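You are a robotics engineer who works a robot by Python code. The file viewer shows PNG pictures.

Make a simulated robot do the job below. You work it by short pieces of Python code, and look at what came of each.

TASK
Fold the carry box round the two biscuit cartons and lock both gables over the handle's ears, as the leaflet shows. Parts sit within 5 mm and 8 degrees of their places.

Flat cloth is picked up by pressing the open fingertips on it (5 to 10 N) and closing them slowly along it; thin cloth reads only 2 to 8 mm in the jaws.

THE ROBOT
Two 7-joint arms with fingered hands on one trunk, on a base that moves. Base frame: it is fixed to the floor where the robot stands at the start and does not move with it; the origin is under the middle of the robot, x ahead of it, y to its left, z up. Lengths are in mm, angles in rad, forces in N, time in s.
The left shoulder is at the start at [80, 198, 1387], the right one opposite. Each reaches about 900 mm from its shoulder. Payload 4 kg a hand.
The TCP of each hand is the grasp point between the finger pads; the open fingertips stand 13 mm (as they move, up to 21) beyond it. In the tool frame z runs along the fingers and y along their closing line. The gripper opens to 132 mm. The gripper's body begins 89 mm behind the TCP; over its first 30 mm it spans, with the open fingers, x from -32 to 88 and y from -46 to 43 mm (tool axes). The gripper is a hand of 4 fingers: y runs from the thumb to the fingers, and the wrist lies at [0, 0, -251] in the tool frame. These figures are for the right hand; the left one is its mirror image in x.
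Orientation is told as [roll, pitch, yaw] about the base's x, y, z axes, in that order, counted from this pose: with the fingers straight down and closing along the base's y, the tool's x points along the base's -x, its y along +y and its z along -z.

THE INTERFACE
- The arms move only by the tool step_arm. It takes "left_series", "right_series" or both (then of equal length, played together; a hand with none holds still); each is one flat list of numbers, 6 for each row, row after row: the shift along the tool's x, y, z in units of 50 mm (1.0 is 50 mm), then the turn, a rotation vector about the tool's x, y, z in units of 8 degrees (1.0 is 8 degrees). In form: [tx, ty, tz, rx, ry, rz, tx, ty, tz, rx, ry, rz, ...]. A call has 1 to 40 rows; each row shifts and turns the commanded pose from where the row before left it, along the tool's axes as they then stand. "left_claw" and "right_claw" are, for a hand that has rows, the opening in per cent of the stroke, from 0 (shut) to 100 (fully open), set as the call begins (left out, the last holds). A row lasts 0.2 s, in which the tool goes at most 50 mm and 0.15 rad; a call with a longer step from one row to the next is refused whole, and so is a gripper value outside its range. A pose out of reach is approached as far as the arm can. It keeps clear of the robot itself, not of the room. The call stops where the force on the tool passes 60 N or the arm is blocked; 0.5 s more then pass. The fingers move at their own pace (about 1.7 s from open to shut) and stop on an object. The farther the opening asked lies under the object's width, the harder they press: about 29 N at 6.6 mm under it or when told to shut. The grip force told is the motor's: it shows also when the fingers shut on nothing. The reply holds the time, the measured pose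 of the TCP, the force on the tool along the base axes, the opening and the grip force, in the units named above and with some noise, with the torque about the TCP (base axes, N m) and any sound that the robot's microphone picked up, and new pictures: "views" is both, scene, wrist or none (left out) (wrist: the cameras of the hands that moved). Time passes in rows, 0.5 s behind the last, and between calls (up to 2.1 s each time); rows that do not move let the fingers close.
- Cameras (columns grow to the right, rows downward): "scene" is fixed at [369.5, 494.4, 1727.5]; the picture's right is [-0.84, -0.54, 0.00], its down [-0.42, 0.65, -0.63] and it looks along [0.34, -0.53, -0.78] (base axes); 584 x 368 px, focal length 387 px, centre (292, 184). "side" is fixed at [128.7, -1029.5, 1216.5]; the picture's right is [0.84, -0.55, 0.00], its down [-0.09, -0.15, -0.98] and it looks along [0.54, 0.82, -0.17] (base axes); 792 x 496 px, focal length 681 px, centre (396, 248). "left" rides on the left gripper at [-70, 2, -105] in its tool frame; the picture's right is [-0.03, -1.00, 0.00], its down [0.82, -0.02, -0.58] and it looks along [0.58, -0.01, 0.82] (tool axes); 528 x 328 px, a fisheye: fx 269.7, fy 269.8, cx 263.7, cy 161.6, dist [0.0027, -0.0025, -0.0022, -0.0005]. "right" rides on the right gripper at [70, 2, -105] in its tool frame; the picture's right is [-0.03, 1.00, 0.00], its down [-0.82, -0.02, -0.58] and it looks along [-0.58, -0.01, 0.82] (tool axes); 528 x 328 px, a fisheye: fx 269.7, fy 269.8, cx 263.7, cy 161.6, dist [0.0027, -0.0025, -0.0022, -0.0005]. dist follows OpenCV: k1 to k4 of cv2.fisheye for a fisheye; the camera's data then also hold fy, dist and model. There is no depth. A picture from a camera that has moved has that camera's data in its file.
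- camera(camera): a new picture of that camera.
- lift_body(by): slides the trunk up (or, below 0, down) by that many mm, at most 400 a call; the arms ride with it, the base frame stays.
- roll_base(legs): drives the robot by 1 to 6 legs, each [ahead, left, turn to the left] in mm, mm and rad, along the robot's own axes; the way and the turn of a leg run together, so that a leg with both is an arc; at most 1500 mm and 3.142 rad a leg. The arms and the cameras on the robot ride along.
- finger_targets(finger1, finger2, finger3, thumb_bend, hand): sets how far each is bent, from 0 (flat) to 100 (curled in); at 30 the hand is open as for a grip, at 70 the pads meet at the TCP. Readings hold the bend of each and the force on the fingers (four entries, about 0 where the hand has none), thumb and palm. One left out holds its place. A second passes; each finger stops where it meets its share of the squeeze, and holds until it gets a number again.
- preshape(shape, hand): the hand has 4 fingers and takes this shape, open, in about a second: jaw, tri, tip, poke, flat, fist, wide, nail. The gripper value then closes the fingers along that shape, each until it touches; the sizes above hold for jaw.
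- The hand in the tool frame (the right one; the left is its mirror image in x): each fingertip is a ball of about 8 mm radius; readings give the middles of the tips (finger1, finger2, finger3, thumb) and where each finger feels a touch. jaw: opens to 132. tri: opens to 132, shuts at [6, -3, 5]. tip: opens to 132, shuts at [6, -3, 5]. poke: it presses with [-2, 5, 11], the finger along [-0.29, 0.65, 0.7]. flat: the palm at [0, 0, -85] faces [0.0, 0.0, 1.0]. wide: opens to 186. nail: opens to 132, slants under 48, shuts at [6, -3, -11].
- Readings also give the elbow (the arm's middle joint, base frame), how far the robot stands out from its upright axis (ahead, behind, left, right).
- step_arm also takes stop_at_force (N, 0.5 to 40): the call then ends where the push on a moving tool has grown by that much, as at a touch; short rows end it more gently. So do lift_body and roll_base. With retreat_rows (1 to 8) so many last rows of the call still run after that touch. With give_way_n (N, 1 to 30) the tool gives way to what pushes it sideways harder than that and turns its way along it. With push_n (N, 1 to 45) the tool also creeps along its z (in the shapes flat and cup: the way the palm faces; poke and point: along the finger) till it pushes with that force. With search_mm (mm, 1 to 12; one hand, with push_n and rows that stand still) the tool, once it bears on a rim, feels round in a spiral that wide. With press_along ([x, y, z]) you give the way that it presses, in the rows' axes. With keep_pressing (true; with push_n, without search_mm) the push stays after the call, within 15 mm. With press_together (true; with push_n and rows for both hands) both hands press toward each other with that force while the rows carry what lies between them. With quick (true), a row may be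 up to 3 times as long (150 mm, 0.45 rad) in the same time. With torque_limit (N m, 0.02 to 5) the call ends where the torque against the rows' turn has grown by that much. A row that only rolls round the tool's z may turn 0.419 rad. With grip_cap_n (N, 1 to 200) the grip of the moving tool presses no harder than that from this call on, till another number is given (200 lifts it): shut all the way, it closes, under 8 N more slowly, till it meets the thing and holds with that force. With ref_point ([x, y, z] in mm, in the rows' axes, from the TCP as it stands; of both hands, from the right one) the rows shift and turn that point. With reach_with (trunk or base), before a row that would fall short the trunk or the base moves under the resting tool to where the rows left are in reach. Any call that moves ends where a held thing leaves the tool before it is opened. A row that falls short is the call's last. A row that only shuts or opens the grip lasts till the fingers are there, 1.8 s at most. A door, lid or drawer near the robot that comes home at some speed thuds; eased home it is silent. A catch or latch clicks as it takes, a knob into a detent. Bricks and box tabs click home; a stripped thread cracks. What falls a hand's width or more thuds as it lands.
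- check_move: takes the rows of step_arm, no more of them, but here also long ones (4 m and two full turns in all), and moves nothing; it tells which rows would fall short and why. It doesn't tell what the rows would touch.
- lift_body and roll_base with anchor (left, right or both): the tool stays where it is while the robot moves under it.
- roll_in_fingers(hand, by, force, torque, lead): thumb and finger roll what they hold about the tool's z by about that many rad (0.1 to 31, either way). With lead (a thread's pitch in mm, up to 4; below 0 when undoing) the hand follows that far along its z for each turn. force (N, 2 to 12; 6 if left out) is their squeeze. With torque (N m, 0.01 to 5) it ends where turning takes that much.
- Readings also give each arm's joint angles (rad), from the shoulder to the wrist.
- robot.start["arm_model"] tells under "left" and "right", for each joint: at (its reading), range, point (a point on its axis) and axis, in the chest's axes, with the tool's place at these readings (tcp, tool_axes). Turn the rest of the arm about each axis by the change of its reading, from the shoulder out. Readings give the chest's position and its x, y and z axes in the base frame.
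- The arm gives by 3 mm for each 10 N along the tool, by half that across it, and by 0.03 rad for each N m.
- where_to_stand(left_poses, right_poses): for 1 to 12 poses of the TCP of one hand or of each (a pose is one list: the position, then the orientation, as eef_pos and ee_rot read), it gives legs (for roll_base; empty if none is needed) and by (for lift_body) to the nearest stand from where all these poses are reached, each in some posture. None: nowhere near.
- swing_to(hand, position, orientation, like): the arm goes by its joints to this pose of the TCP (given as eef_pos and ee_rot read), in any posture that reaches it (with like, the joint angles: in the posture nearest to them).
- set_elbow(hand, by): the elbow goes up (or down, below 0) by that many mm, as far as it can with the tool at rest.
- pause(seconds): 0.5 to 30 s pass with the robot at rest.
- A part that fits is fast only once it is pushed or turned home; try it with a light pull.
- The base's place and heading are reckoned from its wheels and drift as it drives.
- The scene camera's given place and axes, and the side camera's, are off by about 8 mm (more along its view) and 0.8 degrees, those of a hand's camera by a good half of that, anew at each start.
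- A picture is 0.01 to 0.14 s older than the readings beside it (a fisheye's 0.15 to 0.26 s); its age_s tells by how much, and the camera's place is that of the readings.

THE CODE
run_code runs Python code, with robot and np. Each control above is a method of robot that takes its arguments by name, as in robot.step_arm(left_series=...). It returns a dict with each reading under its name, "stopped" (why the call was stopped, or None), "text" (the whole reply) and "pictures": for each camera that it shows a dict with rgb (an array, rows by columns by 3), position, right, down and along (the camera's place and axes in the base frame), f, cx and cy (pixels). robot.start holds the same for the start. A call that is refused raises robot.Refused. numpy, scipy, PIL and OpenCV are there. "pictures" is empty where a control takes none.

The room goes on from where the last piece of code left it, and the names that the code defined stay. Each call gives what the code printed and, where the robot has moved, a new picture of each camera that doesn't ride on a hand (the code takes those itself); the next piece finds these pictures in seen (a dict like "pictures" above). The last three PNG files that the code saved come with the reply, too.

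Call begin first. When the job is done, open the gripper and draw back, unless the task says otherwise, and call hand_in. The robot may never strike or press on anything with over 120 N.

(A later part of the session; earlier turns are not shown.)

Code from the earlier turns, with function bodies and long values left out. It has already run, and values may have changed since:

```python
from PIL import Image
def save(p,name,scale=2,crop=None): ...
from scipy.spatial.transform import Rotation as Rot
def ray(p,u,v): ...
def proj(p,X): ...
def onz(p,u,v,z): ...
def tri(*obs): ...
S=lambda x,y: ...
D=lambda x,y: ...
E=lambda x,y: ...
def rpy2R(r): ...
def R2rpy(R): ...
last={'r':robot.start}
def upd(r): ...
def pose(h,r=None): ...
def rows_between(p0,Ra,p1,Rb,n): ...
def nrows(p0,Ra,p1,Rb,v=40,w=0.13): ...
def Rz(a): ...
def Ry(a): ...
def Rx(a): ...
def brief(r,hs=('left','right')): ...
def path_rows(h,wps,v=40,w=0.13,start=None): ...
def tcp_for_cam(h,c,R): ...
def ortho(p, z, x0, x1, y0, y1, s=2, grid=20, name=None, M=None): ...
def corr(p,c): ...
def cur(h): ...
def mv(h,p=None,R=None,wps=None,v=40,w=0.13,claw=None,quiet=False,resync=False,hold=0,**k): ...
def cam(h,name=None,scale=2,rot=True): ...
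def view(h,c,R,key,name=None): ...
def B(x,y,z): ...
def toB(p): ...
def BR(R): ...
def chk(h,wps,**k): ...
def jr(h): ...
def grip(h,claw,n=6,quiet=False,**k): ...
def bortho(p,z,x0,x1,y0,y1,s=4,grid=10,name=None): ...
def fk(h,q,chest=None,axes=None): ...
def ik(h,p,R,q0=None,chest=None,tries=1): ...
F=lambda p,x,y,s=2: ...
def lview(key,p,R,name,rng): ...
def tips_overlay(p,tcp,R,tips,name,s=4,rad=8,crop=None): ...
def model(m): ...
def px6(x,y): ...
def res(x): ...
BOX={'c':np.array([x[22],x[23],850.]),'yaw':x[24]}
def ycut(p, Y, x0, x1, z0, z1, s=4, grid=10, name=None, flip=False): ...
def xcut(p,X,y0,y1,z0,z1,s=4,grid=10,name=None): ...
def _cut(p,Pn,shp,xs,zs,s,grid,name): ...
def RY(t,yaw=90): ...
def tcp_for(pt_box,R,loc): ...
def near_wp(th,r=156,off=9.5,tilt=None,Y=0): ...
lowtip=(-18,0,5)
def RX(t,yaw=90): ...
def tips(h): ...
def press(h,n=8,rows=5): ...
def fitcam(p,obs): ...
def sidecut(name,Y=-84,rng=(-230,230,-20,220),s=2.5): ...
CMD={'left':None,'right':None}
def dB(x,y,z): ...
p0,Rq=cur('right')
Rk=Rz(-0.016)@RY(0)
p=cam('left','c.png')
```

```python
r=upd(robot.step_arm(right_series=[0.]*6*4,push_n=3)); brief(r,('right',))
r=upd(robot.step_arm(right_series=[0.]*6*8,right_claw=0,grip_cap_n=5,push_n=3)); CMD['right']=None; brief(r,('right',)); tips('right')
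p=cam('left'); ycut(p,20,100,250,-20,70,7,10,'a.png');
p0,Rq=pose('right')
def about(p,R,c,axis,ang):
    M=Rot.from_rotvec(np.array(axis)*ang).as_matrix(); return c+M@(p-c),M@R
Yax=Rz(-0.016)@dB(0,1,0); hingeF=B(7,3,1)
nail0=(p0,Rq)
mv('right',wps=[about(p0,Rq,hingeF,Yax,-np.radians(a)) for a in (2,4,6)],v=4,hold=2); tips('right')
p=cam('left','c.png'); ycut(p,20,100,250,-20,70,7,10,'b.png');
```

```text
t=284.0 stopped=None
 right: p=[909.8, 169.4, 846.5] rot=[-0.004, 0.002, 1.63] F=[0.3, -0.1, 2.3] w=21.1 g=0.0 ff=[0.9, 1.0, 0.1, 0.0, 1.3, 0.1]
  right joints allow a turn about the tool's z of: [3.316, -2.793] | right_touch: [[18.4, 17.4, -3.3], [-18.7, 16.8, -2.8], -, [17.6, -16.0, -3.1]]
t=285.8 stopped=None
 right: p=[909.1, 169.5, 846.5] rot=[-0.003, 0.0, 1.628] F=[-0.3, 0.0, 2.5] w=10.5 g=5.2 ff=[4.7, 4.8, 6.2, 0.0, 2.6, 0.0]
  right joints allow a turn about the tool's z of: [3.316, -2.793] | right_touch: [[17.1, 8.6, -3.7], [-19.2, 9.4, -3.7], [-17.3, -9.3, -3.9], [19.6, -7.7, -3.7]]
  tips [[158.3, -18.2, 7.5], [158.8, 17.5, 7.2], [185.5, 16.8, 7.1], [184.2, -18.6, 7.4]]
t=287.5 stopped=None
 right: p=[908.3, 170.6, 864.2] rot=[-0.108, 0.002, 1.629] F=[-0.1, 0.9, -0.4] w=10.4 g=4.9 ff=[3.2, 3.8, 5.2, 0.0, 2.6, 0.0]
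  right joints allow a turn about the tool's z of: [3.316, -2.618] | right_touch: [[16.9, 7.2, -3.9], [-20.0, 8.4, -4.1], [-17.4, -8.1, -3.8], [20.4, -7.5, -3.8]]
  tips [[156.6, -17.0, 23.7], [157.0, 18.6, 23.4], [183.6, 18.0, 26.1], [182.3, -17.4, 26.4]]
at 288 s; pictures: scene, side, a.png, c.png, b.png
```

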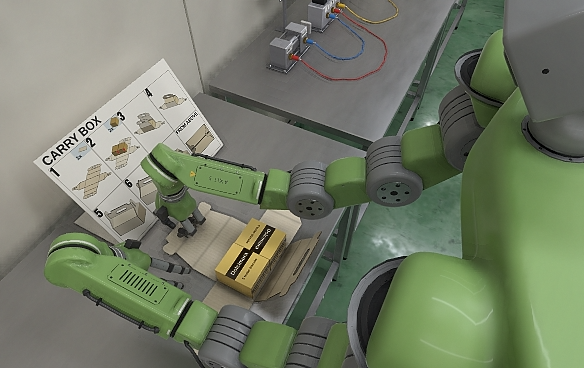

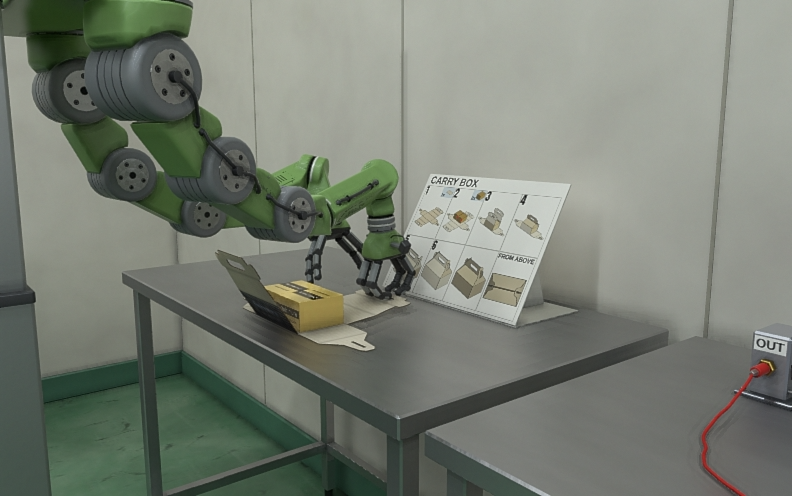

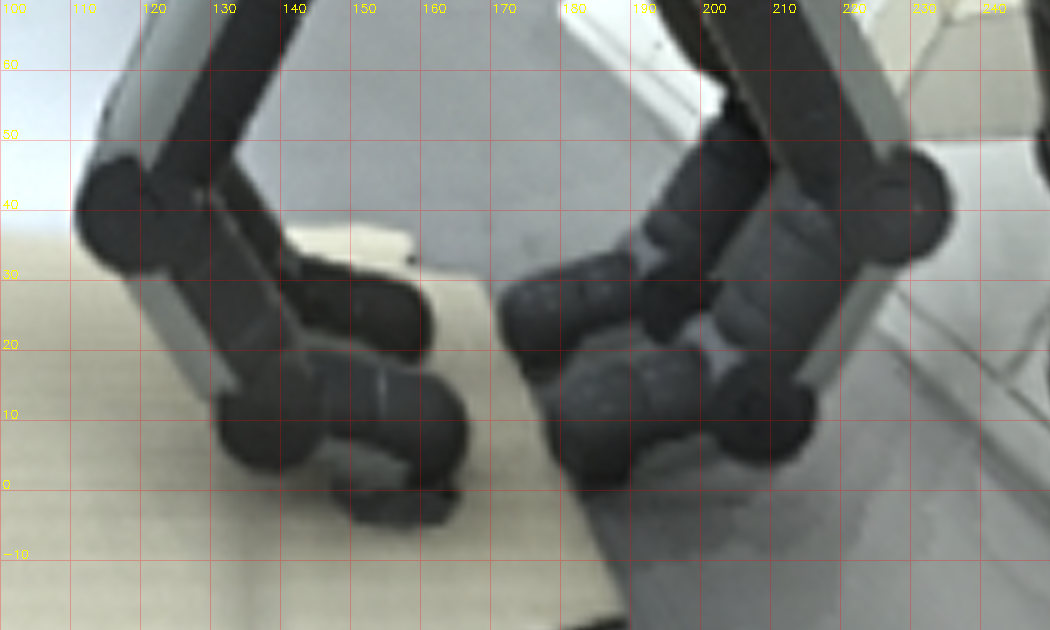

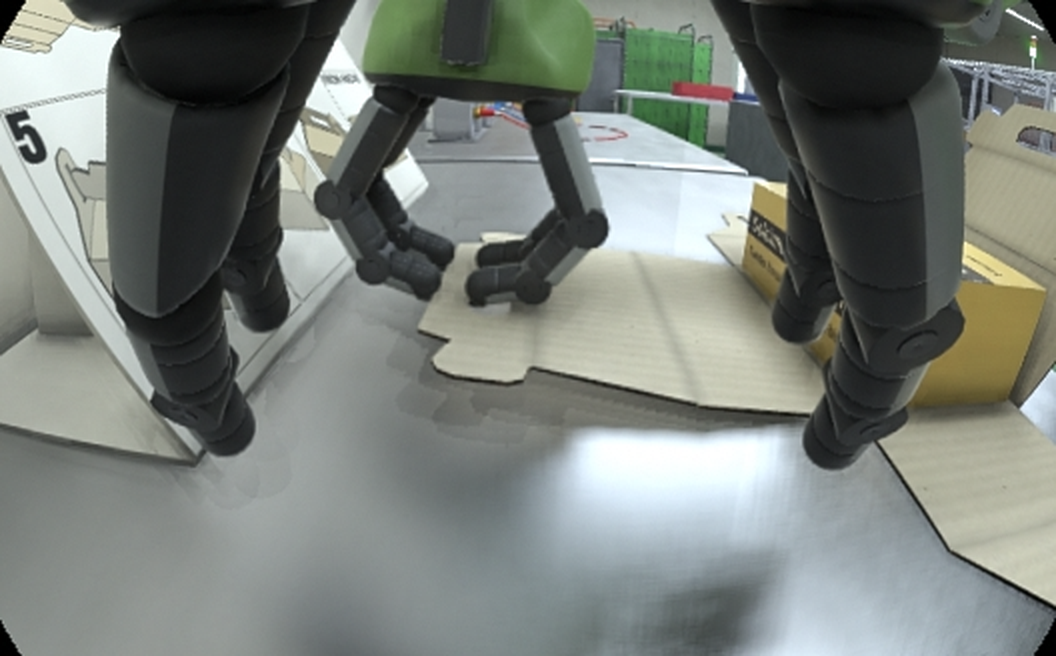

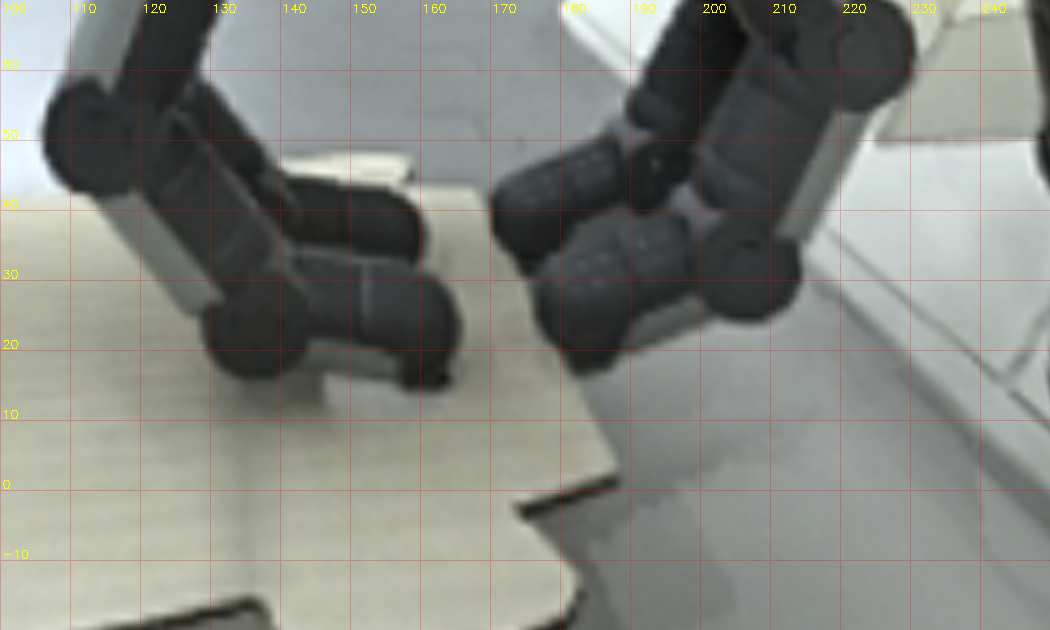

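```python
mv('right',wps=[about(*nail0,hingeF,Yax,-np.radians(a)) for a in (8,10,12)],v=4,hold=1); jr('right')
for dz in (60,90,110):
    q,e=ik('right',*pose('right'),chest=np.array(last['r']['chest position'])+[0,0,dz]); print(dz,np.round(q,2).tolist(),round(e,1))
before=pose('right')
r=upd(robot.lift_body(by=90,anchor='right')); CMD={'left':None,'right':None}; brief(r); jr('right'); print(pose('right')[0]-before[0])
p=cam('left','c.png')
```

```text
t=289.2 stopped=None
 right: p=[905.2, 169.9, 881.0] rot=[-0.212, 0.002, 1.623] F=[0.0, -0.7, -0.3] w=10.6 g=5.0 ff=[3.4, 3.9, 5.2, 0.0, 2.0, 0.0]
  right joints allow a turn about the tool's z of: [3.316, -2.793] | right_touch: [[16.9, 6.0, -3.8], [-20.0, 7.8, -3.9], [-17.2, -8.4, -4.9], [20.2, -8.3, -3.8]]
   q [-0.377, 0.588, 0.229, 1.098, 2.325, 2.124, -0.358] elbow [577.2, 36.9, 1061.4] chest [271.5, 125.3, 1287.3]
60 [-0.37, 0.61, 0.12, 1.02, 2.45, 1.89, -0.22] 0.0
90 [-0.37, 0.63, 0.07, 0.96, 2.51, 1.76, -0.15] 0.0
110 [-0.37, 0.65, 0.04, 0.91, 2.55, 1.68, -0.11] 0.0
t=291.2 stopped=None
 left: p=[862.7, 297.6, 989.6] rot=[0.003, 0.49, 1.649] F=[-0.2, 0.1, -0.1] w=131.5 g=0.0 ff=[0.0, 0.0, 0.1, 0.0, 0.0, 0.0]
 right: p=[904.8, 169.8, 880.5] rot=[-0.211, 0.002, 1.623] F=[-1.5, 1.5, -0.7] w=10.6 g=5.4 ff=[3.5, 4.1, 5.0, 0.0, 2.2, 0.0]
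  right_touch: [[15.5, 7.4, -4.4], [-20.2, 8.5, -4.0], [-17.2, -7.9, -3.8], [21.2, -7.8, -4.4]]
   q [-0.379, 0.602, 0.12, 0.944, 2.508, 1.768, -0.152] elbow [571.1, 34.7, 1133.7] chest [273.0, 124.9, 1376.0]
[-0.4 -0.1 -0.5]
at 291 s; pictures: scene, side, c.png
```

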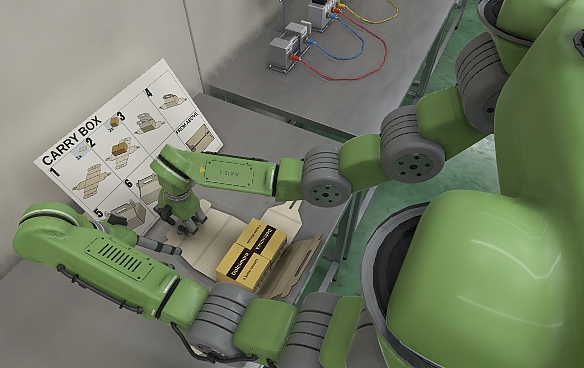

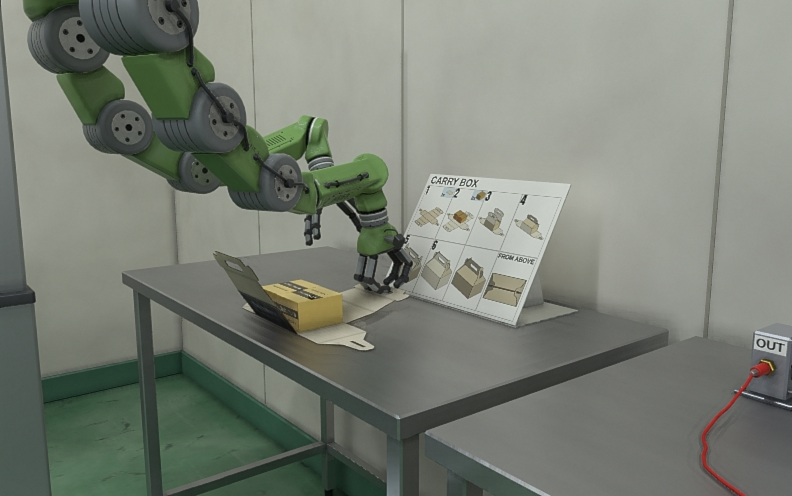

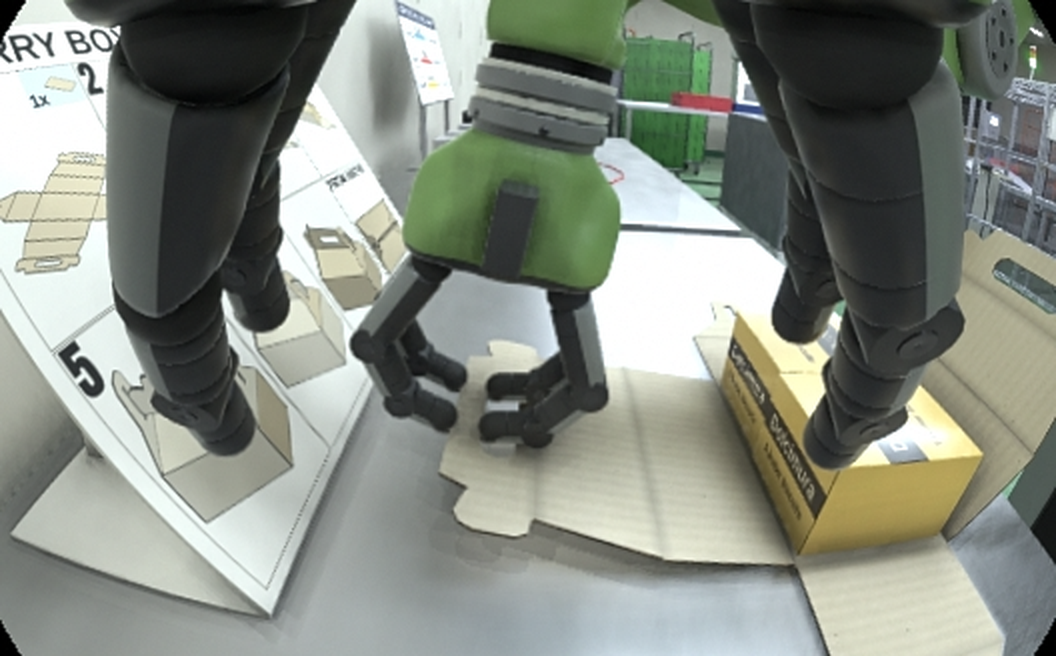

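```python
TAB=dict(BOX); BOX={'c':B(-45,3.3,0),'yaw':TAB['yaw']-0.016}
mv('left',wps=[(B(60,170,120),RX(22)),(tcp_for((0,135,60),RX(22),lowtip),RX(22))],v=12,w=0.06,hold=1,claw=45); jr('left')
r=mv('left',tcp_for((0,135,22),RX(22),lowtip),RX(22),v=6,stop_at_force=4,quiet=True)
r=mv('left',tcp_for((0,135,5),RX(22),lowtip),RX(22),v=2,stop_at_force=4); jr('left'); tips('left')
if 'out of reach' not in r['text']: press('left',8); tips('left')
p=cam('left','a.png')
chk('right',[about(*nail0,hingeF,Yax,-np.radians(a)) for a in (20,30,40,50,60,65)])
for a in (30,45,55,65):
    q,e=ik('right',*about(*nail0,hingeF,Yax,-np.radians(a))); print(a,np.round(q,2).tolist(),round(e,1),[toB(x_).round().tolist() for x_ in fk('right',q)[2][2:6]])
```

```text
t=296.2 stopped=None
 left: p=[685.4, 277.2, 921.0] rot=[0.0, 0.389, 1.63] F=[-0.4, 0.6, 0.3] w=58.8 g=0.2 ff=[0.0, 0.0, 0.0, 0.0, 0.0, 0.0]
  left joints allow a turn about the tool's z of: [2.094, -4.014] | right_touch: [[15.4, 7.1, -3.8], [-20.2, 7.9, -4.9], [-17.5, -7.5, -3.7], [20.2, -7.7, -4.4]]
   q [0.059, -0.274, 0.648, 1.587, 2.536, 2.553, -0.937] elbow [381.0, 331.8, 1072.7] chest [271.6, 124.5, 1376.6]
t=300.2 stopped=stopped in row 8 (left hand): the force on the tool changed by as much as was asked; the commanded pose now lies on the row's line, as far along as the tool got
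 left: p=[685.9, 276.7, 874.3] rot=[0.001, 0.389, 1.63] F=[-1.2, -0.2, 0.2] w=59.0 g=0.1 ff=[0.7, 0.1, 0.1, 0.0, 0.0, 0.0]
  left joints allow a turn about the tool's z of: [2.269, -3.84] | stopped in row 8 (left hand): the force on the tool changed by as much as was asked; the commanded pose now lies on the row's line, as far along as the tool got | left_touch: [[-23.4, 38.8, 14.8], -, -, -] | right_touch: [[15.3, 7.1, -4.0], [-20.3, 8.3, -4.3], [-17.1, -8.2, -4.0], [21.1, -7.5, -4.1]]
   q [0.056, -0.227, 0.508, 1.56, 2.681, 2.335, -0.824] elbow [375.4, 331.0, 1060.5] chest [271.6, 124.5, 1376.6]
  tips [[-38.0, 133.9, 12.3], [-36.6, 101.5, 25.9], [37.7, 101.8, 26.2], [38.5, 134.7, 13.3]]
t=301.7 stopped=None
 left: p=[686.8, 275.8, 874.5] rot=[0.005, 0.388, 1.636] F=[-1.0, 0.6, 7.1] w=59.0 g=0.0 ff=[7.2, 0.0, 0.0, 0.0, 0.3, 0.0]
  left joints allow a turn about the tool's z of: [2.269, -3.84] | left_touch: [[-22.7, 38.3, 14.2], -, -, [-23.3, -40.4, 14.4]] | right_touch: [[17.1, 7.6, -3.9], [-19.4, 7.4, -3.8], [-16.3, -8.0, -4.1], [21.1, -7.5, -3.7]]
  tips [[-37.3, 132.8, 12.7], [-35.6, 100.4, 26.2], [38.7, 101.0, 26.2], [39.2, 133.9, 13.3]]
every row is in reach
right fingertips at the last pose, as now bent (base frame): [[804.0, 145.0, 991.0], [801.0, 181.0, 991.0], [812.0, 182.0, 1015.0], [815.0, 146.0, 1016.0]]
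30 [-0.44, 0.29, 0.21, 1.4, 2.4, 1.7, -0.08] 0.0 [[-300.0, -183.0, 366.0], [-199.0, -133.0, 235.0], [-106.0, -87.0, 232.0], [71.0, -1.0, 297.0]]
45 [-0.53, 0.08, 0.21, 1.67, 2.31, 1.51, 0.08] 0.0 [[-330.0, -196.0, 359.0], [-260.0, -154.0, 209.0], [-171.0, -100.0, 213.0], [-7.0, -1.0, 292.0]]
55 [-0.6, -0.03, 0.18, 1.81, 2.21, 1.35, 0.25] 0.0 [[-347.0, -207.0, 359.0], [-298.0, -172.0, 198.0], [-213.0, -112.0, 200.0], [-56.0, -1.0, 277.0]]
65 [-0.69, -0.13, 0.12, 1.9, 2.05, 1.2, 0.48] 0.0 [[-359.0, -218.0, 360.0], [-332.0, -195.0, 192.0], [-253.0, -128.0, 189.0], [-102.0, -1.0, 254.0]]
at 302 s; pictures: scene, side, a.png
```

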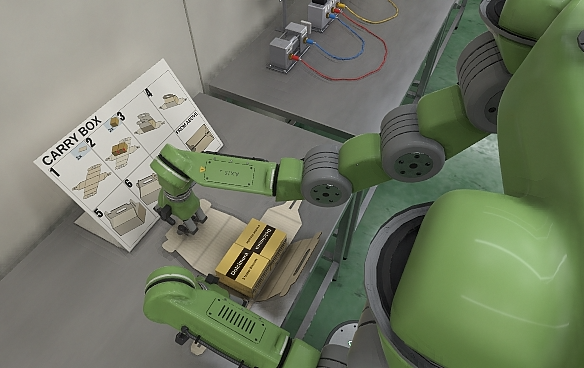

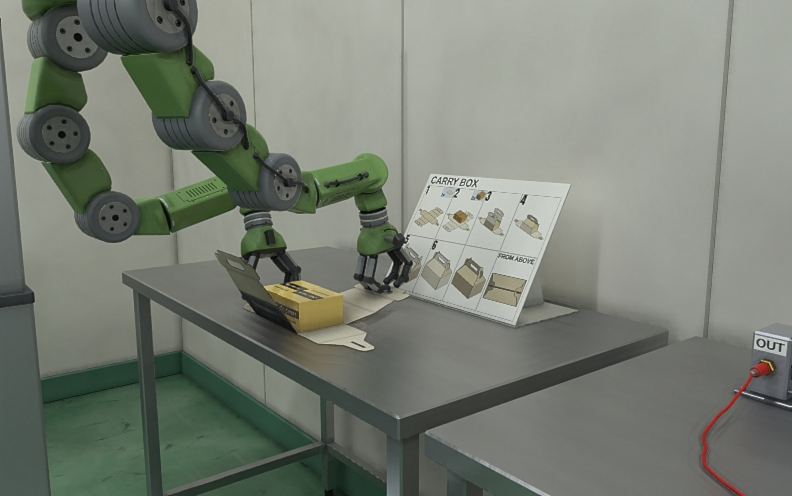

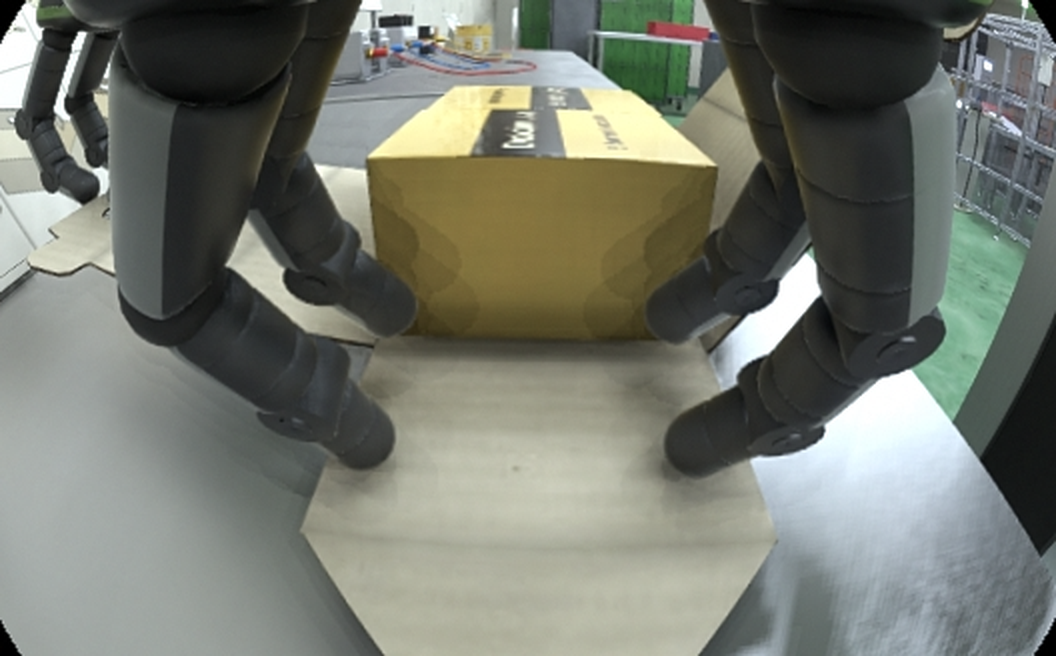

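```python
def armpts(h): print('  arm',[toB(x_).round().tolist() for x_ in fk(h,last['r'][h+'_joint angles'])[2][2:6]])
def far_nail(a,extra=None,short=None):
    k=min(max((a-10)/20,0),1); extra=3*k if extra is None else extra; short=0.8*k if short is None else short
    p0,Rq=nail0; p0=p0+dB(-short,0,0); c=p0+Rq@np.array([0,0,-4.])
    p1,R1=about(p0,Rq,c,Yax,-np.radians(extra))
    return about(p1,R1,hingeF,Yax,-np.radians(a))
mv('right',wps=[far_nail(a) for a in (15,18,21,24,27,30,33,36)],v=6,w=0.04,hold=2); jr('right'); armpts('right')
sidecut('a.png'); cam('right','c.png');
```

```text
t=306.1 stopped=None
 right: p=[879.1, 167.9, 943.4] rot=[-0.681, 0.001, 1.626] F=[-2.0, -0.2, -1.6] w=9.9 g=5.1 ff=[4.0, 4.1, 4.3, 0.0, 2.2, 0.1]
  right joints allow a turn about the tool's z of: [2.967, -2.967] | left_touch: [[-22.7, 38.5, 13.9], -, -, -] | right_touch: [[17.4, 8.0, -3.2], [-19.2, 7.5, -4.3], [-17.7, -8.4, -3.0], [18.3, -7.6, -4.0]]
   q [-0.492, 0.157, 0.234, 1.527, 2.358, 1.564, 0.031] elbow [467.6, 0.5, 1071.6] chest [270.9, 124.6, 1376.9]
  arm [[-319.0, -191.0, 361.0], [-233.0, -144.0, 220.0], [-142.0, -94.0, 219.0], [29.0, 0.0, 289.0]]
at 306 s; pictures: scene, side, a.png, c.png
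```

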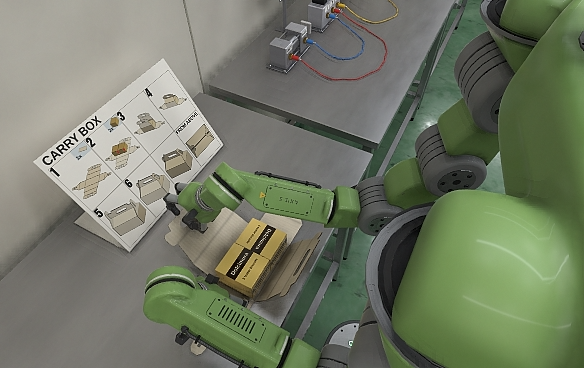

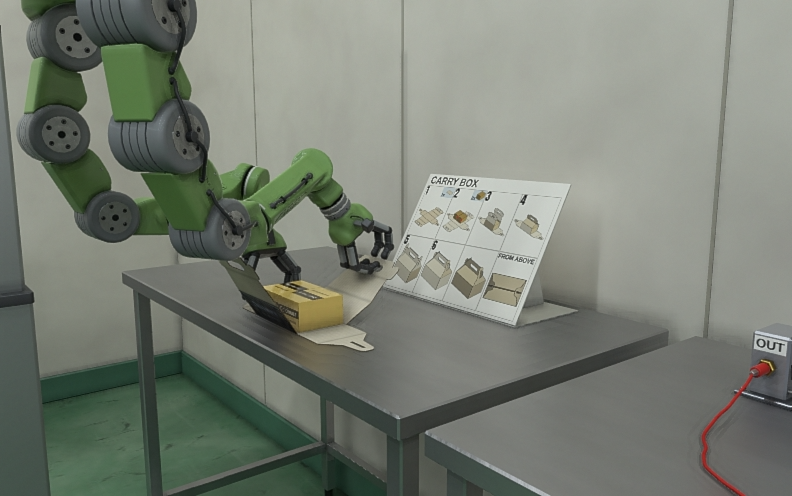

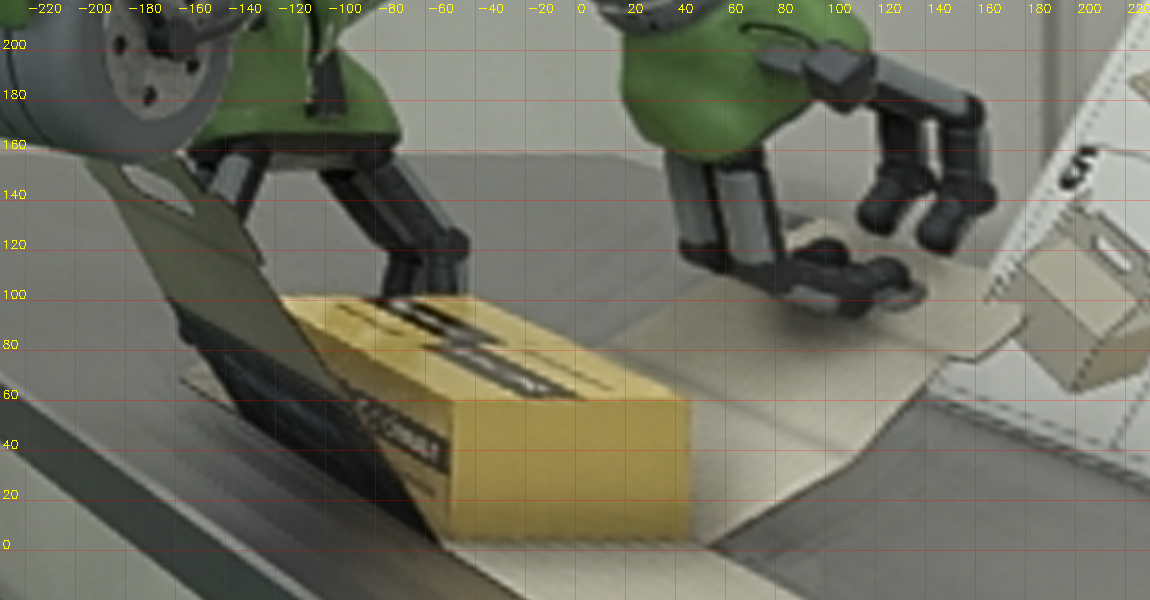

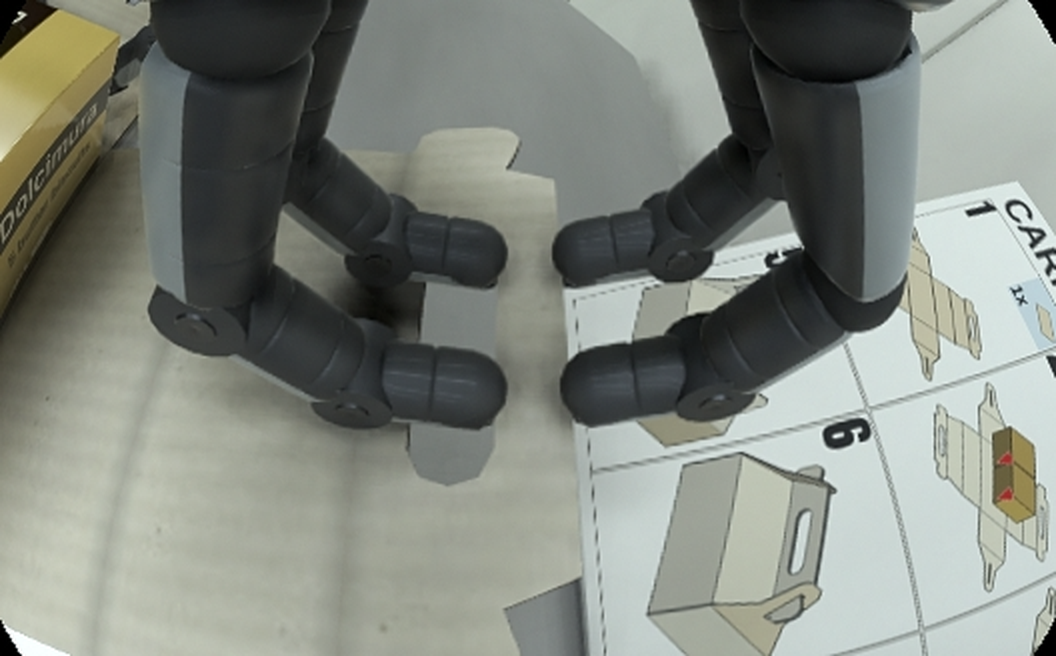

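```python
mv('right',wps=[far_nail(a,short=1.6) for a in range(38,55,3)],v=6,w=0.04,hold=2); jr('right'); armpts('right')
sidecut('a.png')
if last['r']['right_gripper_width']>7:
    mv('right',wps=[far_nail(a,short=2.0) for a in range(56,72,3)],v=6,w=0.04,hold=2); jr('right'); armpts('right')
sidecut('b.png'); cam('right','c.png');
```

```text
t=308.8 stopped=None
 right: p=[845.4, 165.0, 979.7] rot=[-0.977, 0.001, 1.626] F=[0.7, -0.1, -1.2] w=9.9 g=5.1 ff=[4.4, 3.3, 4.9, 0.0, 1.9, 0.0]
  right joints allow a turn about the tool's z of: [2.618, -3.316] | left_touch: [[-23.4, 38.8, 14.6], -, -, -] | right_touch: [[18.9, 6.7, -3.3], [-17.8, 7.1, -4.7], [-17.9, -7.7, -3.4], [19.1, -8.0, -3.4]]
   q [-0.604, -0.056, 0.218, 1.758, 2.208, 1.307, 0.288] elbow [404.9, -33.2, 1051.9] chest [270.6, 124.7, 1376.9]
  arm [[-350.0, -209.0, 359.0], [-298.0, -173.0, 200.0], [-213.0, -113.0, 199.0], [-54.0, -0.0, 270.0]]
t=311.9 stopped=None
 right: p=[801.1, 163.1, 1003.6] rot=[-1.293, -0.001, 1.631] F=[0.5, -0.8, 2.8] w=9.9 g=4.4 ff=[3.7, 2.7, 5.2, 0.1, 2.8, 0.0]
  right joints allow a turn about the tool's z of: [2.269, -3.84] | left_touch: [[-23.2, 38.9, 14.0], -, -, -] | right_touch: [[18.9, 6.2, -2.7], [-17.3, 6.9, -4.2], [-19.5, -8.4, -3.2], [18.1, -8.3, -3.2]]
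   q [-0.757, -0.211, 0.129, 1.873, 1.843, 1.063, 0.752] elbow [352.0, -78.4, 1041.3] chest [268.4, 124.8, 1377.6]
  arm [[-369.0, -228.0, 364.0], [-353.0, -213.0, 193.0], [-279.0, -141.0, 179.0], [-134.0, 0.0, 225.0]]
at 312 s; pictures: scene, side, a.png, b.png, c.png
```

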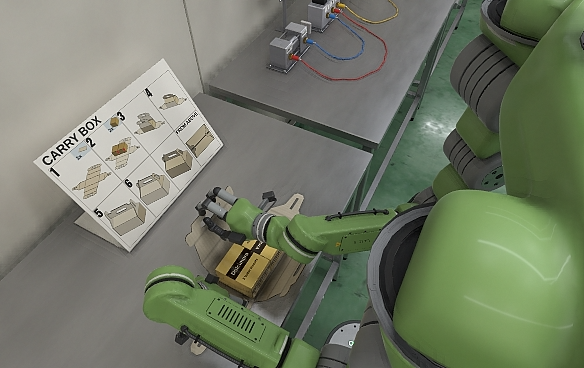

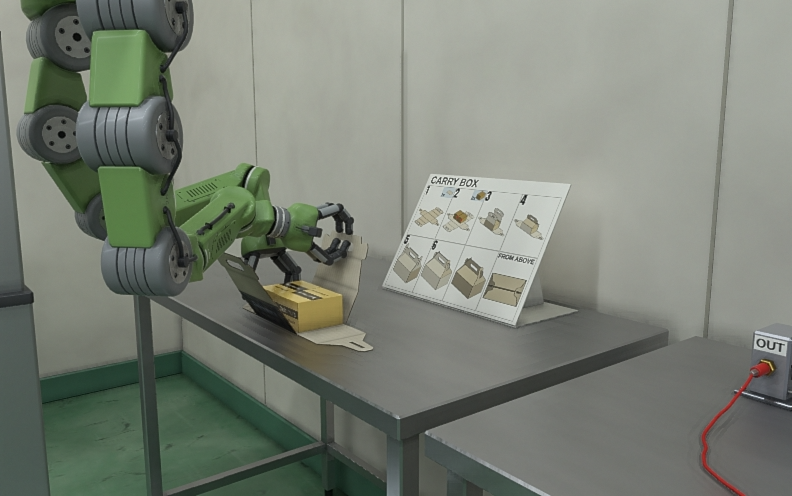

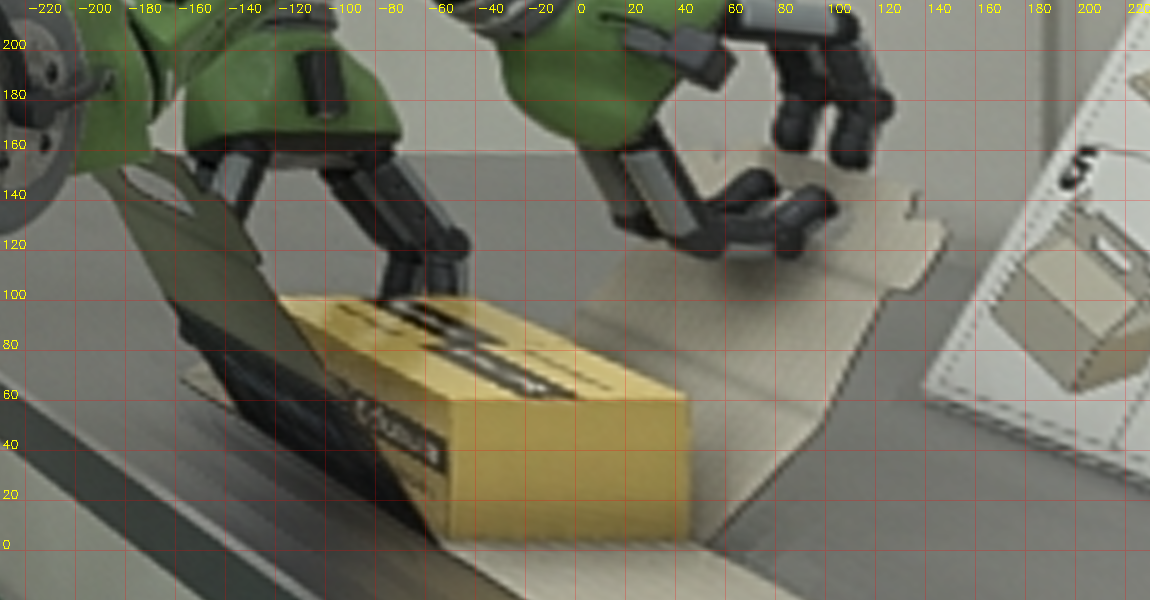

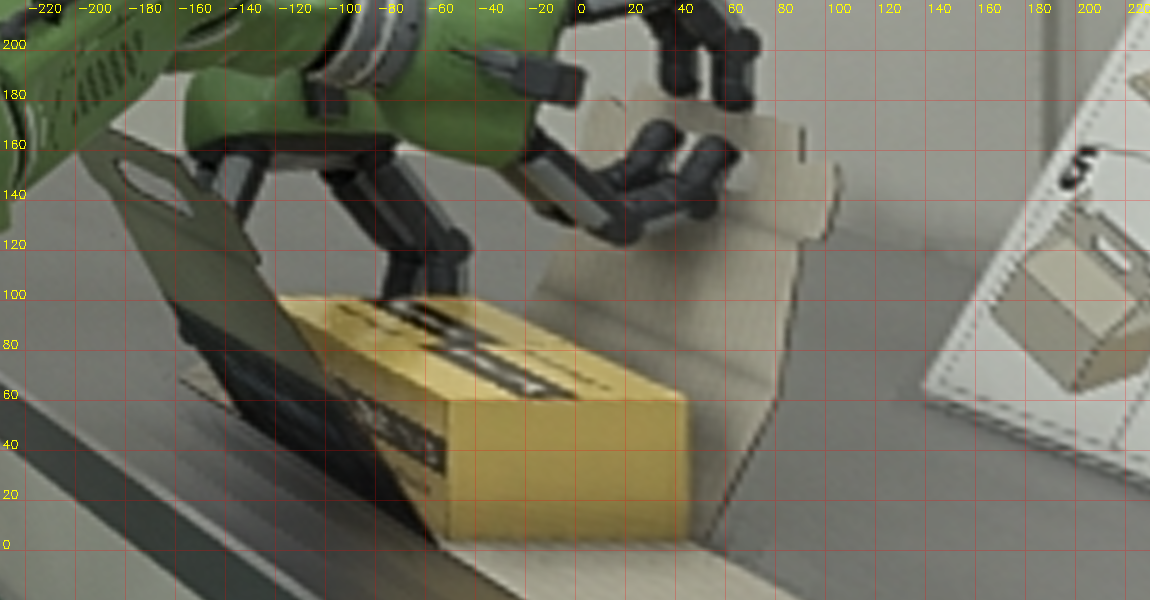

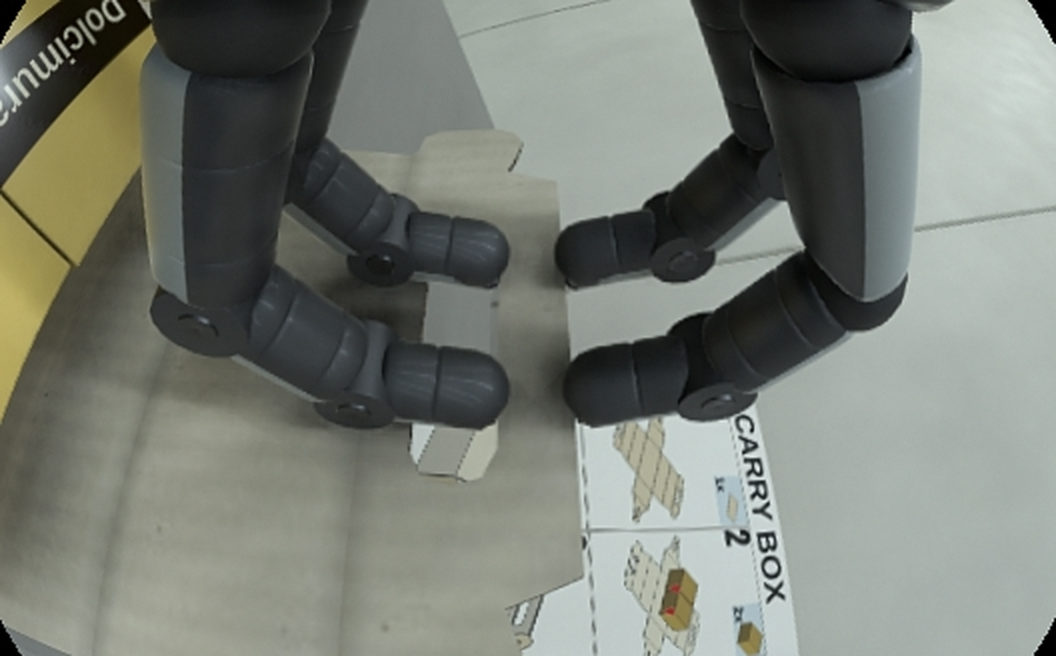

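```python
mv('right',wps=[far_nail(a,short=1.6) for a in range(68,36,-3)],v=7,w=0.05,hold=1)
grip('right',15,3)
p0,Rq=cur('right')
mv('right',p0-Rq[:,2]*35,Rq,v=5,hold=3); armpts('right')
sidecut('b.png'); cam('right','c.png');
```

```text
t=317.0 stopped=None
 right: p=[875.7, 166.2, 947.2] rot=[-0.724, -0.003, 1.628] F=[1.9, 1.1, 2.4] w=10.9 g=4.9 ff=[3.9, 2.4, 6.0, 0.0, 2.6, 0.1]
  right joints allow a turn about the tool's z of: [2.967, -3.142] | left_touch: [[-23.2, 38.3, 15.2], -, -, -] | right_touch: [[17.6, 6.7, -3.8], [-18.7, 7.4, -2.7], [-18.9, -8.7, -2.7], [19.5, -8.5, -4.1]]
t=318.7 stopped=None
 right: p=[875.7, 166.3, 946.7] rot=[-0.72, 0.0, 1.63] F=[-0.1, 0.1, -0.1] w=19.8 g=0.0 ff=[0.1, 0.0, 0.0, 0.0, 0.0, 0.0]
  right joints allow a turn about the tool's z of: [2.967, -3.142] | left_touch: [[-23.1, 37.3, 14.0], -, -, -]
t=321.3 stopped=None
 right: p=[851.2, 165.7, 974.4] rot=[-0.72, 0.0, 1.63] F=[-0.5, 0.1, 0.3] w=19.8 g=0.0 ff=[0.0, 0.0, 0.0, 0.0, 0.0, 0.0]
  right joints allow a turn about the tool's z of: [2.967, -2.967] | left_touch: [[-22.9, 38.1, 14.5], -, -, -]
  arm [[-337.0, -199.0, 359.0], [-258.0, -151.0, 215.0], [-169.0, -97.0, 224.0], [-8.0, 0.0, 312.0]]
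at 321 s; pictures: scene, side, b.png, c.png
```

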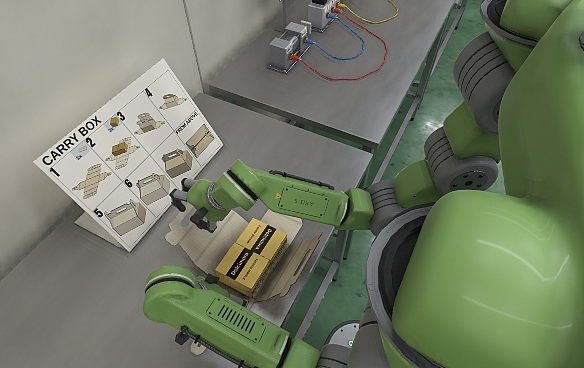

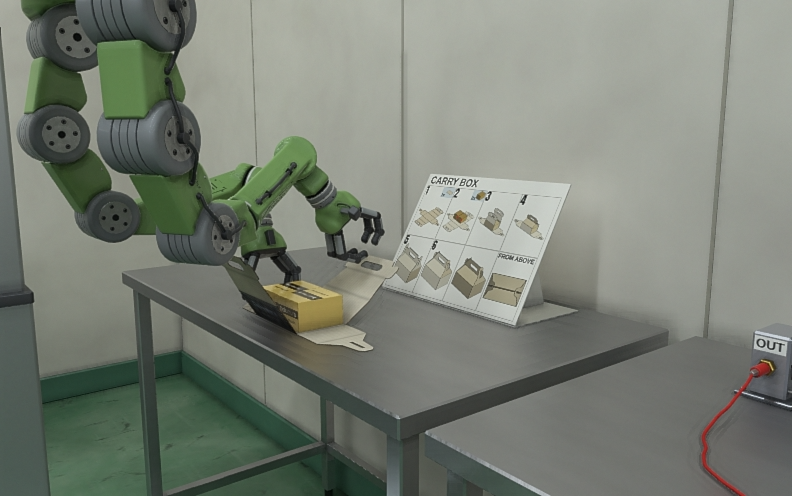

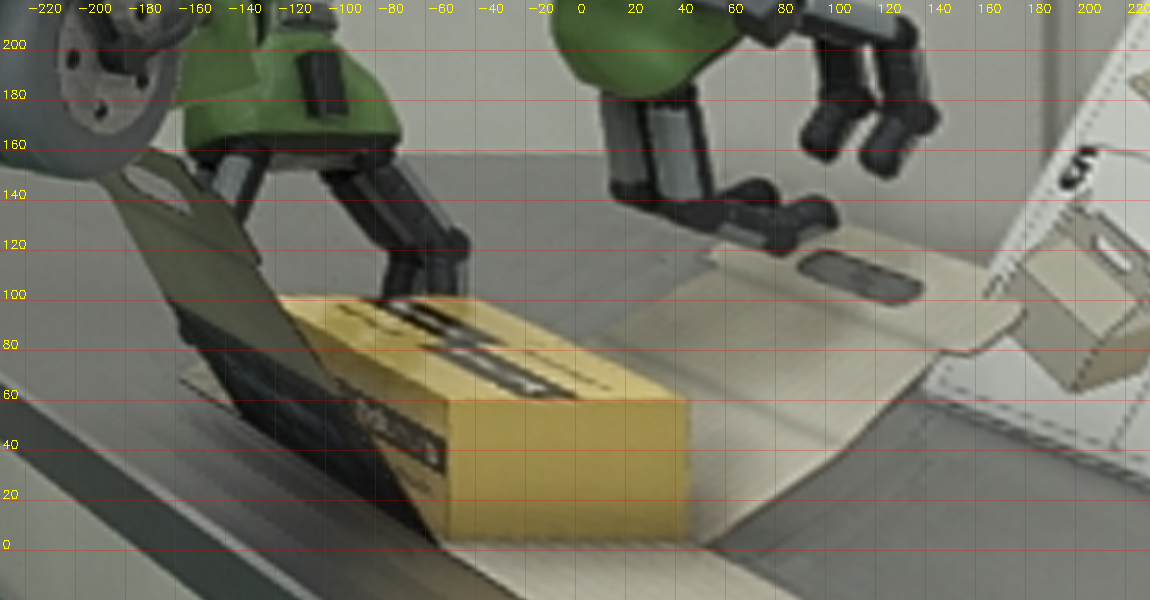

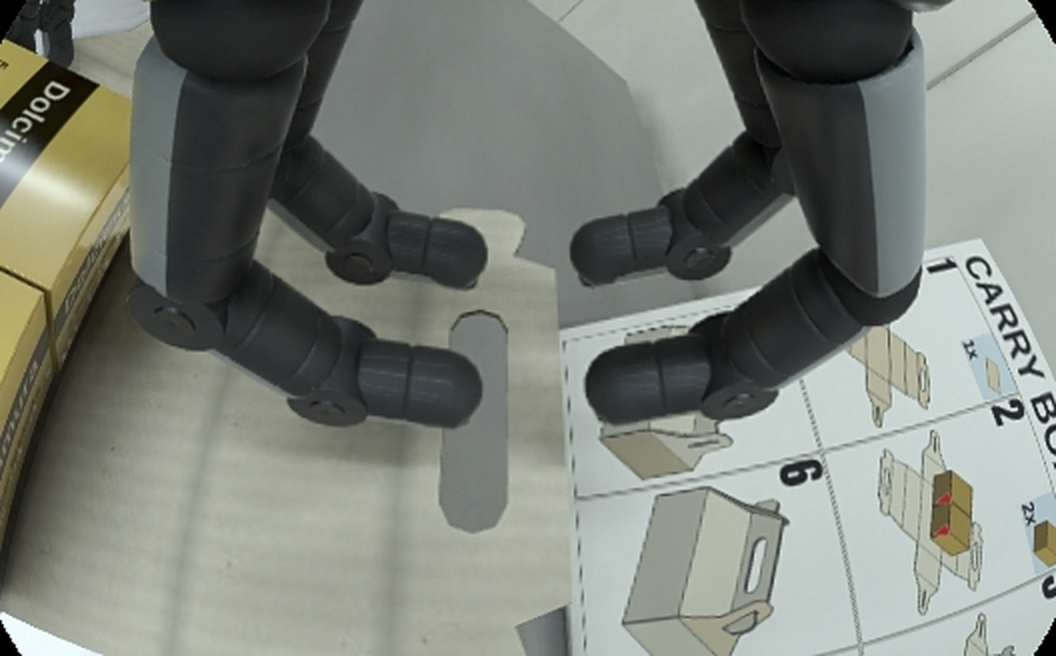

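```python
mv('right',B(110,-20,175),RY(0),v=10,w=0.06,hold=2); jr('right'); armpts('right')
r=upd(robot.preshape(shape='wide',hand='right'))
ims=[]
for cl in (100,80,60,35,15,0):
    r=grip('right',cl,6,quiet=True,grip_cap_n=12); print(cl,r['right_fingertips'],r['right_bend'],r['right_gripper_width'])
    p=cam('side'); ims.append(ycut(p,-38,-10,230,150,290,2,20))
Image.fromarray(np.vstack([np.hstack(ims[:2]),np.hstack(ims[2:4]),np.hstack(ims[4:])])).save('a.png'); print(toB(pose('right')[0]))
```

```text
t=324.2 stopped=None
 right: p=[803.1, 143.5, 1024.6] rot=[0.0, 0.001, 1.632] F=[-1.2, 0.4, 0.3] w=19.8 g=0.0 ff=[0.1, 0.0, 0.1, 0.0, 0.1, 0.0]
  right joints allow a turn about the tool's z of: [3.84, -2.618] | left_touch: [[-22.8, 39.0, 13.9], -, -, -]
   q [-0.377, 0.215, 0.86, 0.986, 1.85, 2.855, -0.904] elbow [544.6, 20.3, 1164.7] chest [269.2, 125.6, 1376.3]
  arm [[-310.0, -189.0, 362.0], [-158.0, -127.0, 314.0], [-62.0, -87.0, 328.0], [107.0, -18.0, 426.0]]
100 [[18.1, 102.1, -11.5], [-17.8, 102.3, -12.0], [-17.6, -101.7, -12.3], [19.5, -101.5, -13.7]] [2.0, 2.0, 3.0, 0.0] 185.7
80 [[18.0, 82.6, 0.6], [-18.1, 82.3, 0.8], [-18.9, -83.1, -0.1], [18.7, -82.4, -0.1]] [23.0, 23.0, 22.0, 18.0] 147.2
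60 [[18.5, 62.6, 6.0], [-18.3, 64.0, 6.2], [-18.0, -63.0, 4.8], [18.8, -63.5, 4.8]] [37.0, 36.0, 37.0, 37.0] 108.8
35 [[17.2, 40.3, 5.9], [-18.2, 40.5, 4.3], [-18.3, -40.1, 4.6], [18.7, -40.3, 5.6]] [50.0, 50.0, 50.0, 50.0] 64.4
15 [[18.2, 21.6, 5.4], [-17.9, 22.3, 4.1], [-17.7, -21.9, 5.3], [17.8, -21.6, 4.7]] [62.0, 62.0, 62.0, 61.0] 28.6
0 [[18.0, 5.5, 6.3], [-17.7, 6.1, 3.6], [-18.6, -5.0, 3.8], [18.8, -3.6, 5.2]] [71.0, 71.0, 71.0, 70.0] 0.0
[108.4 -19.6 173. ]
at 338 s; pictures: scene, side, a.png
```

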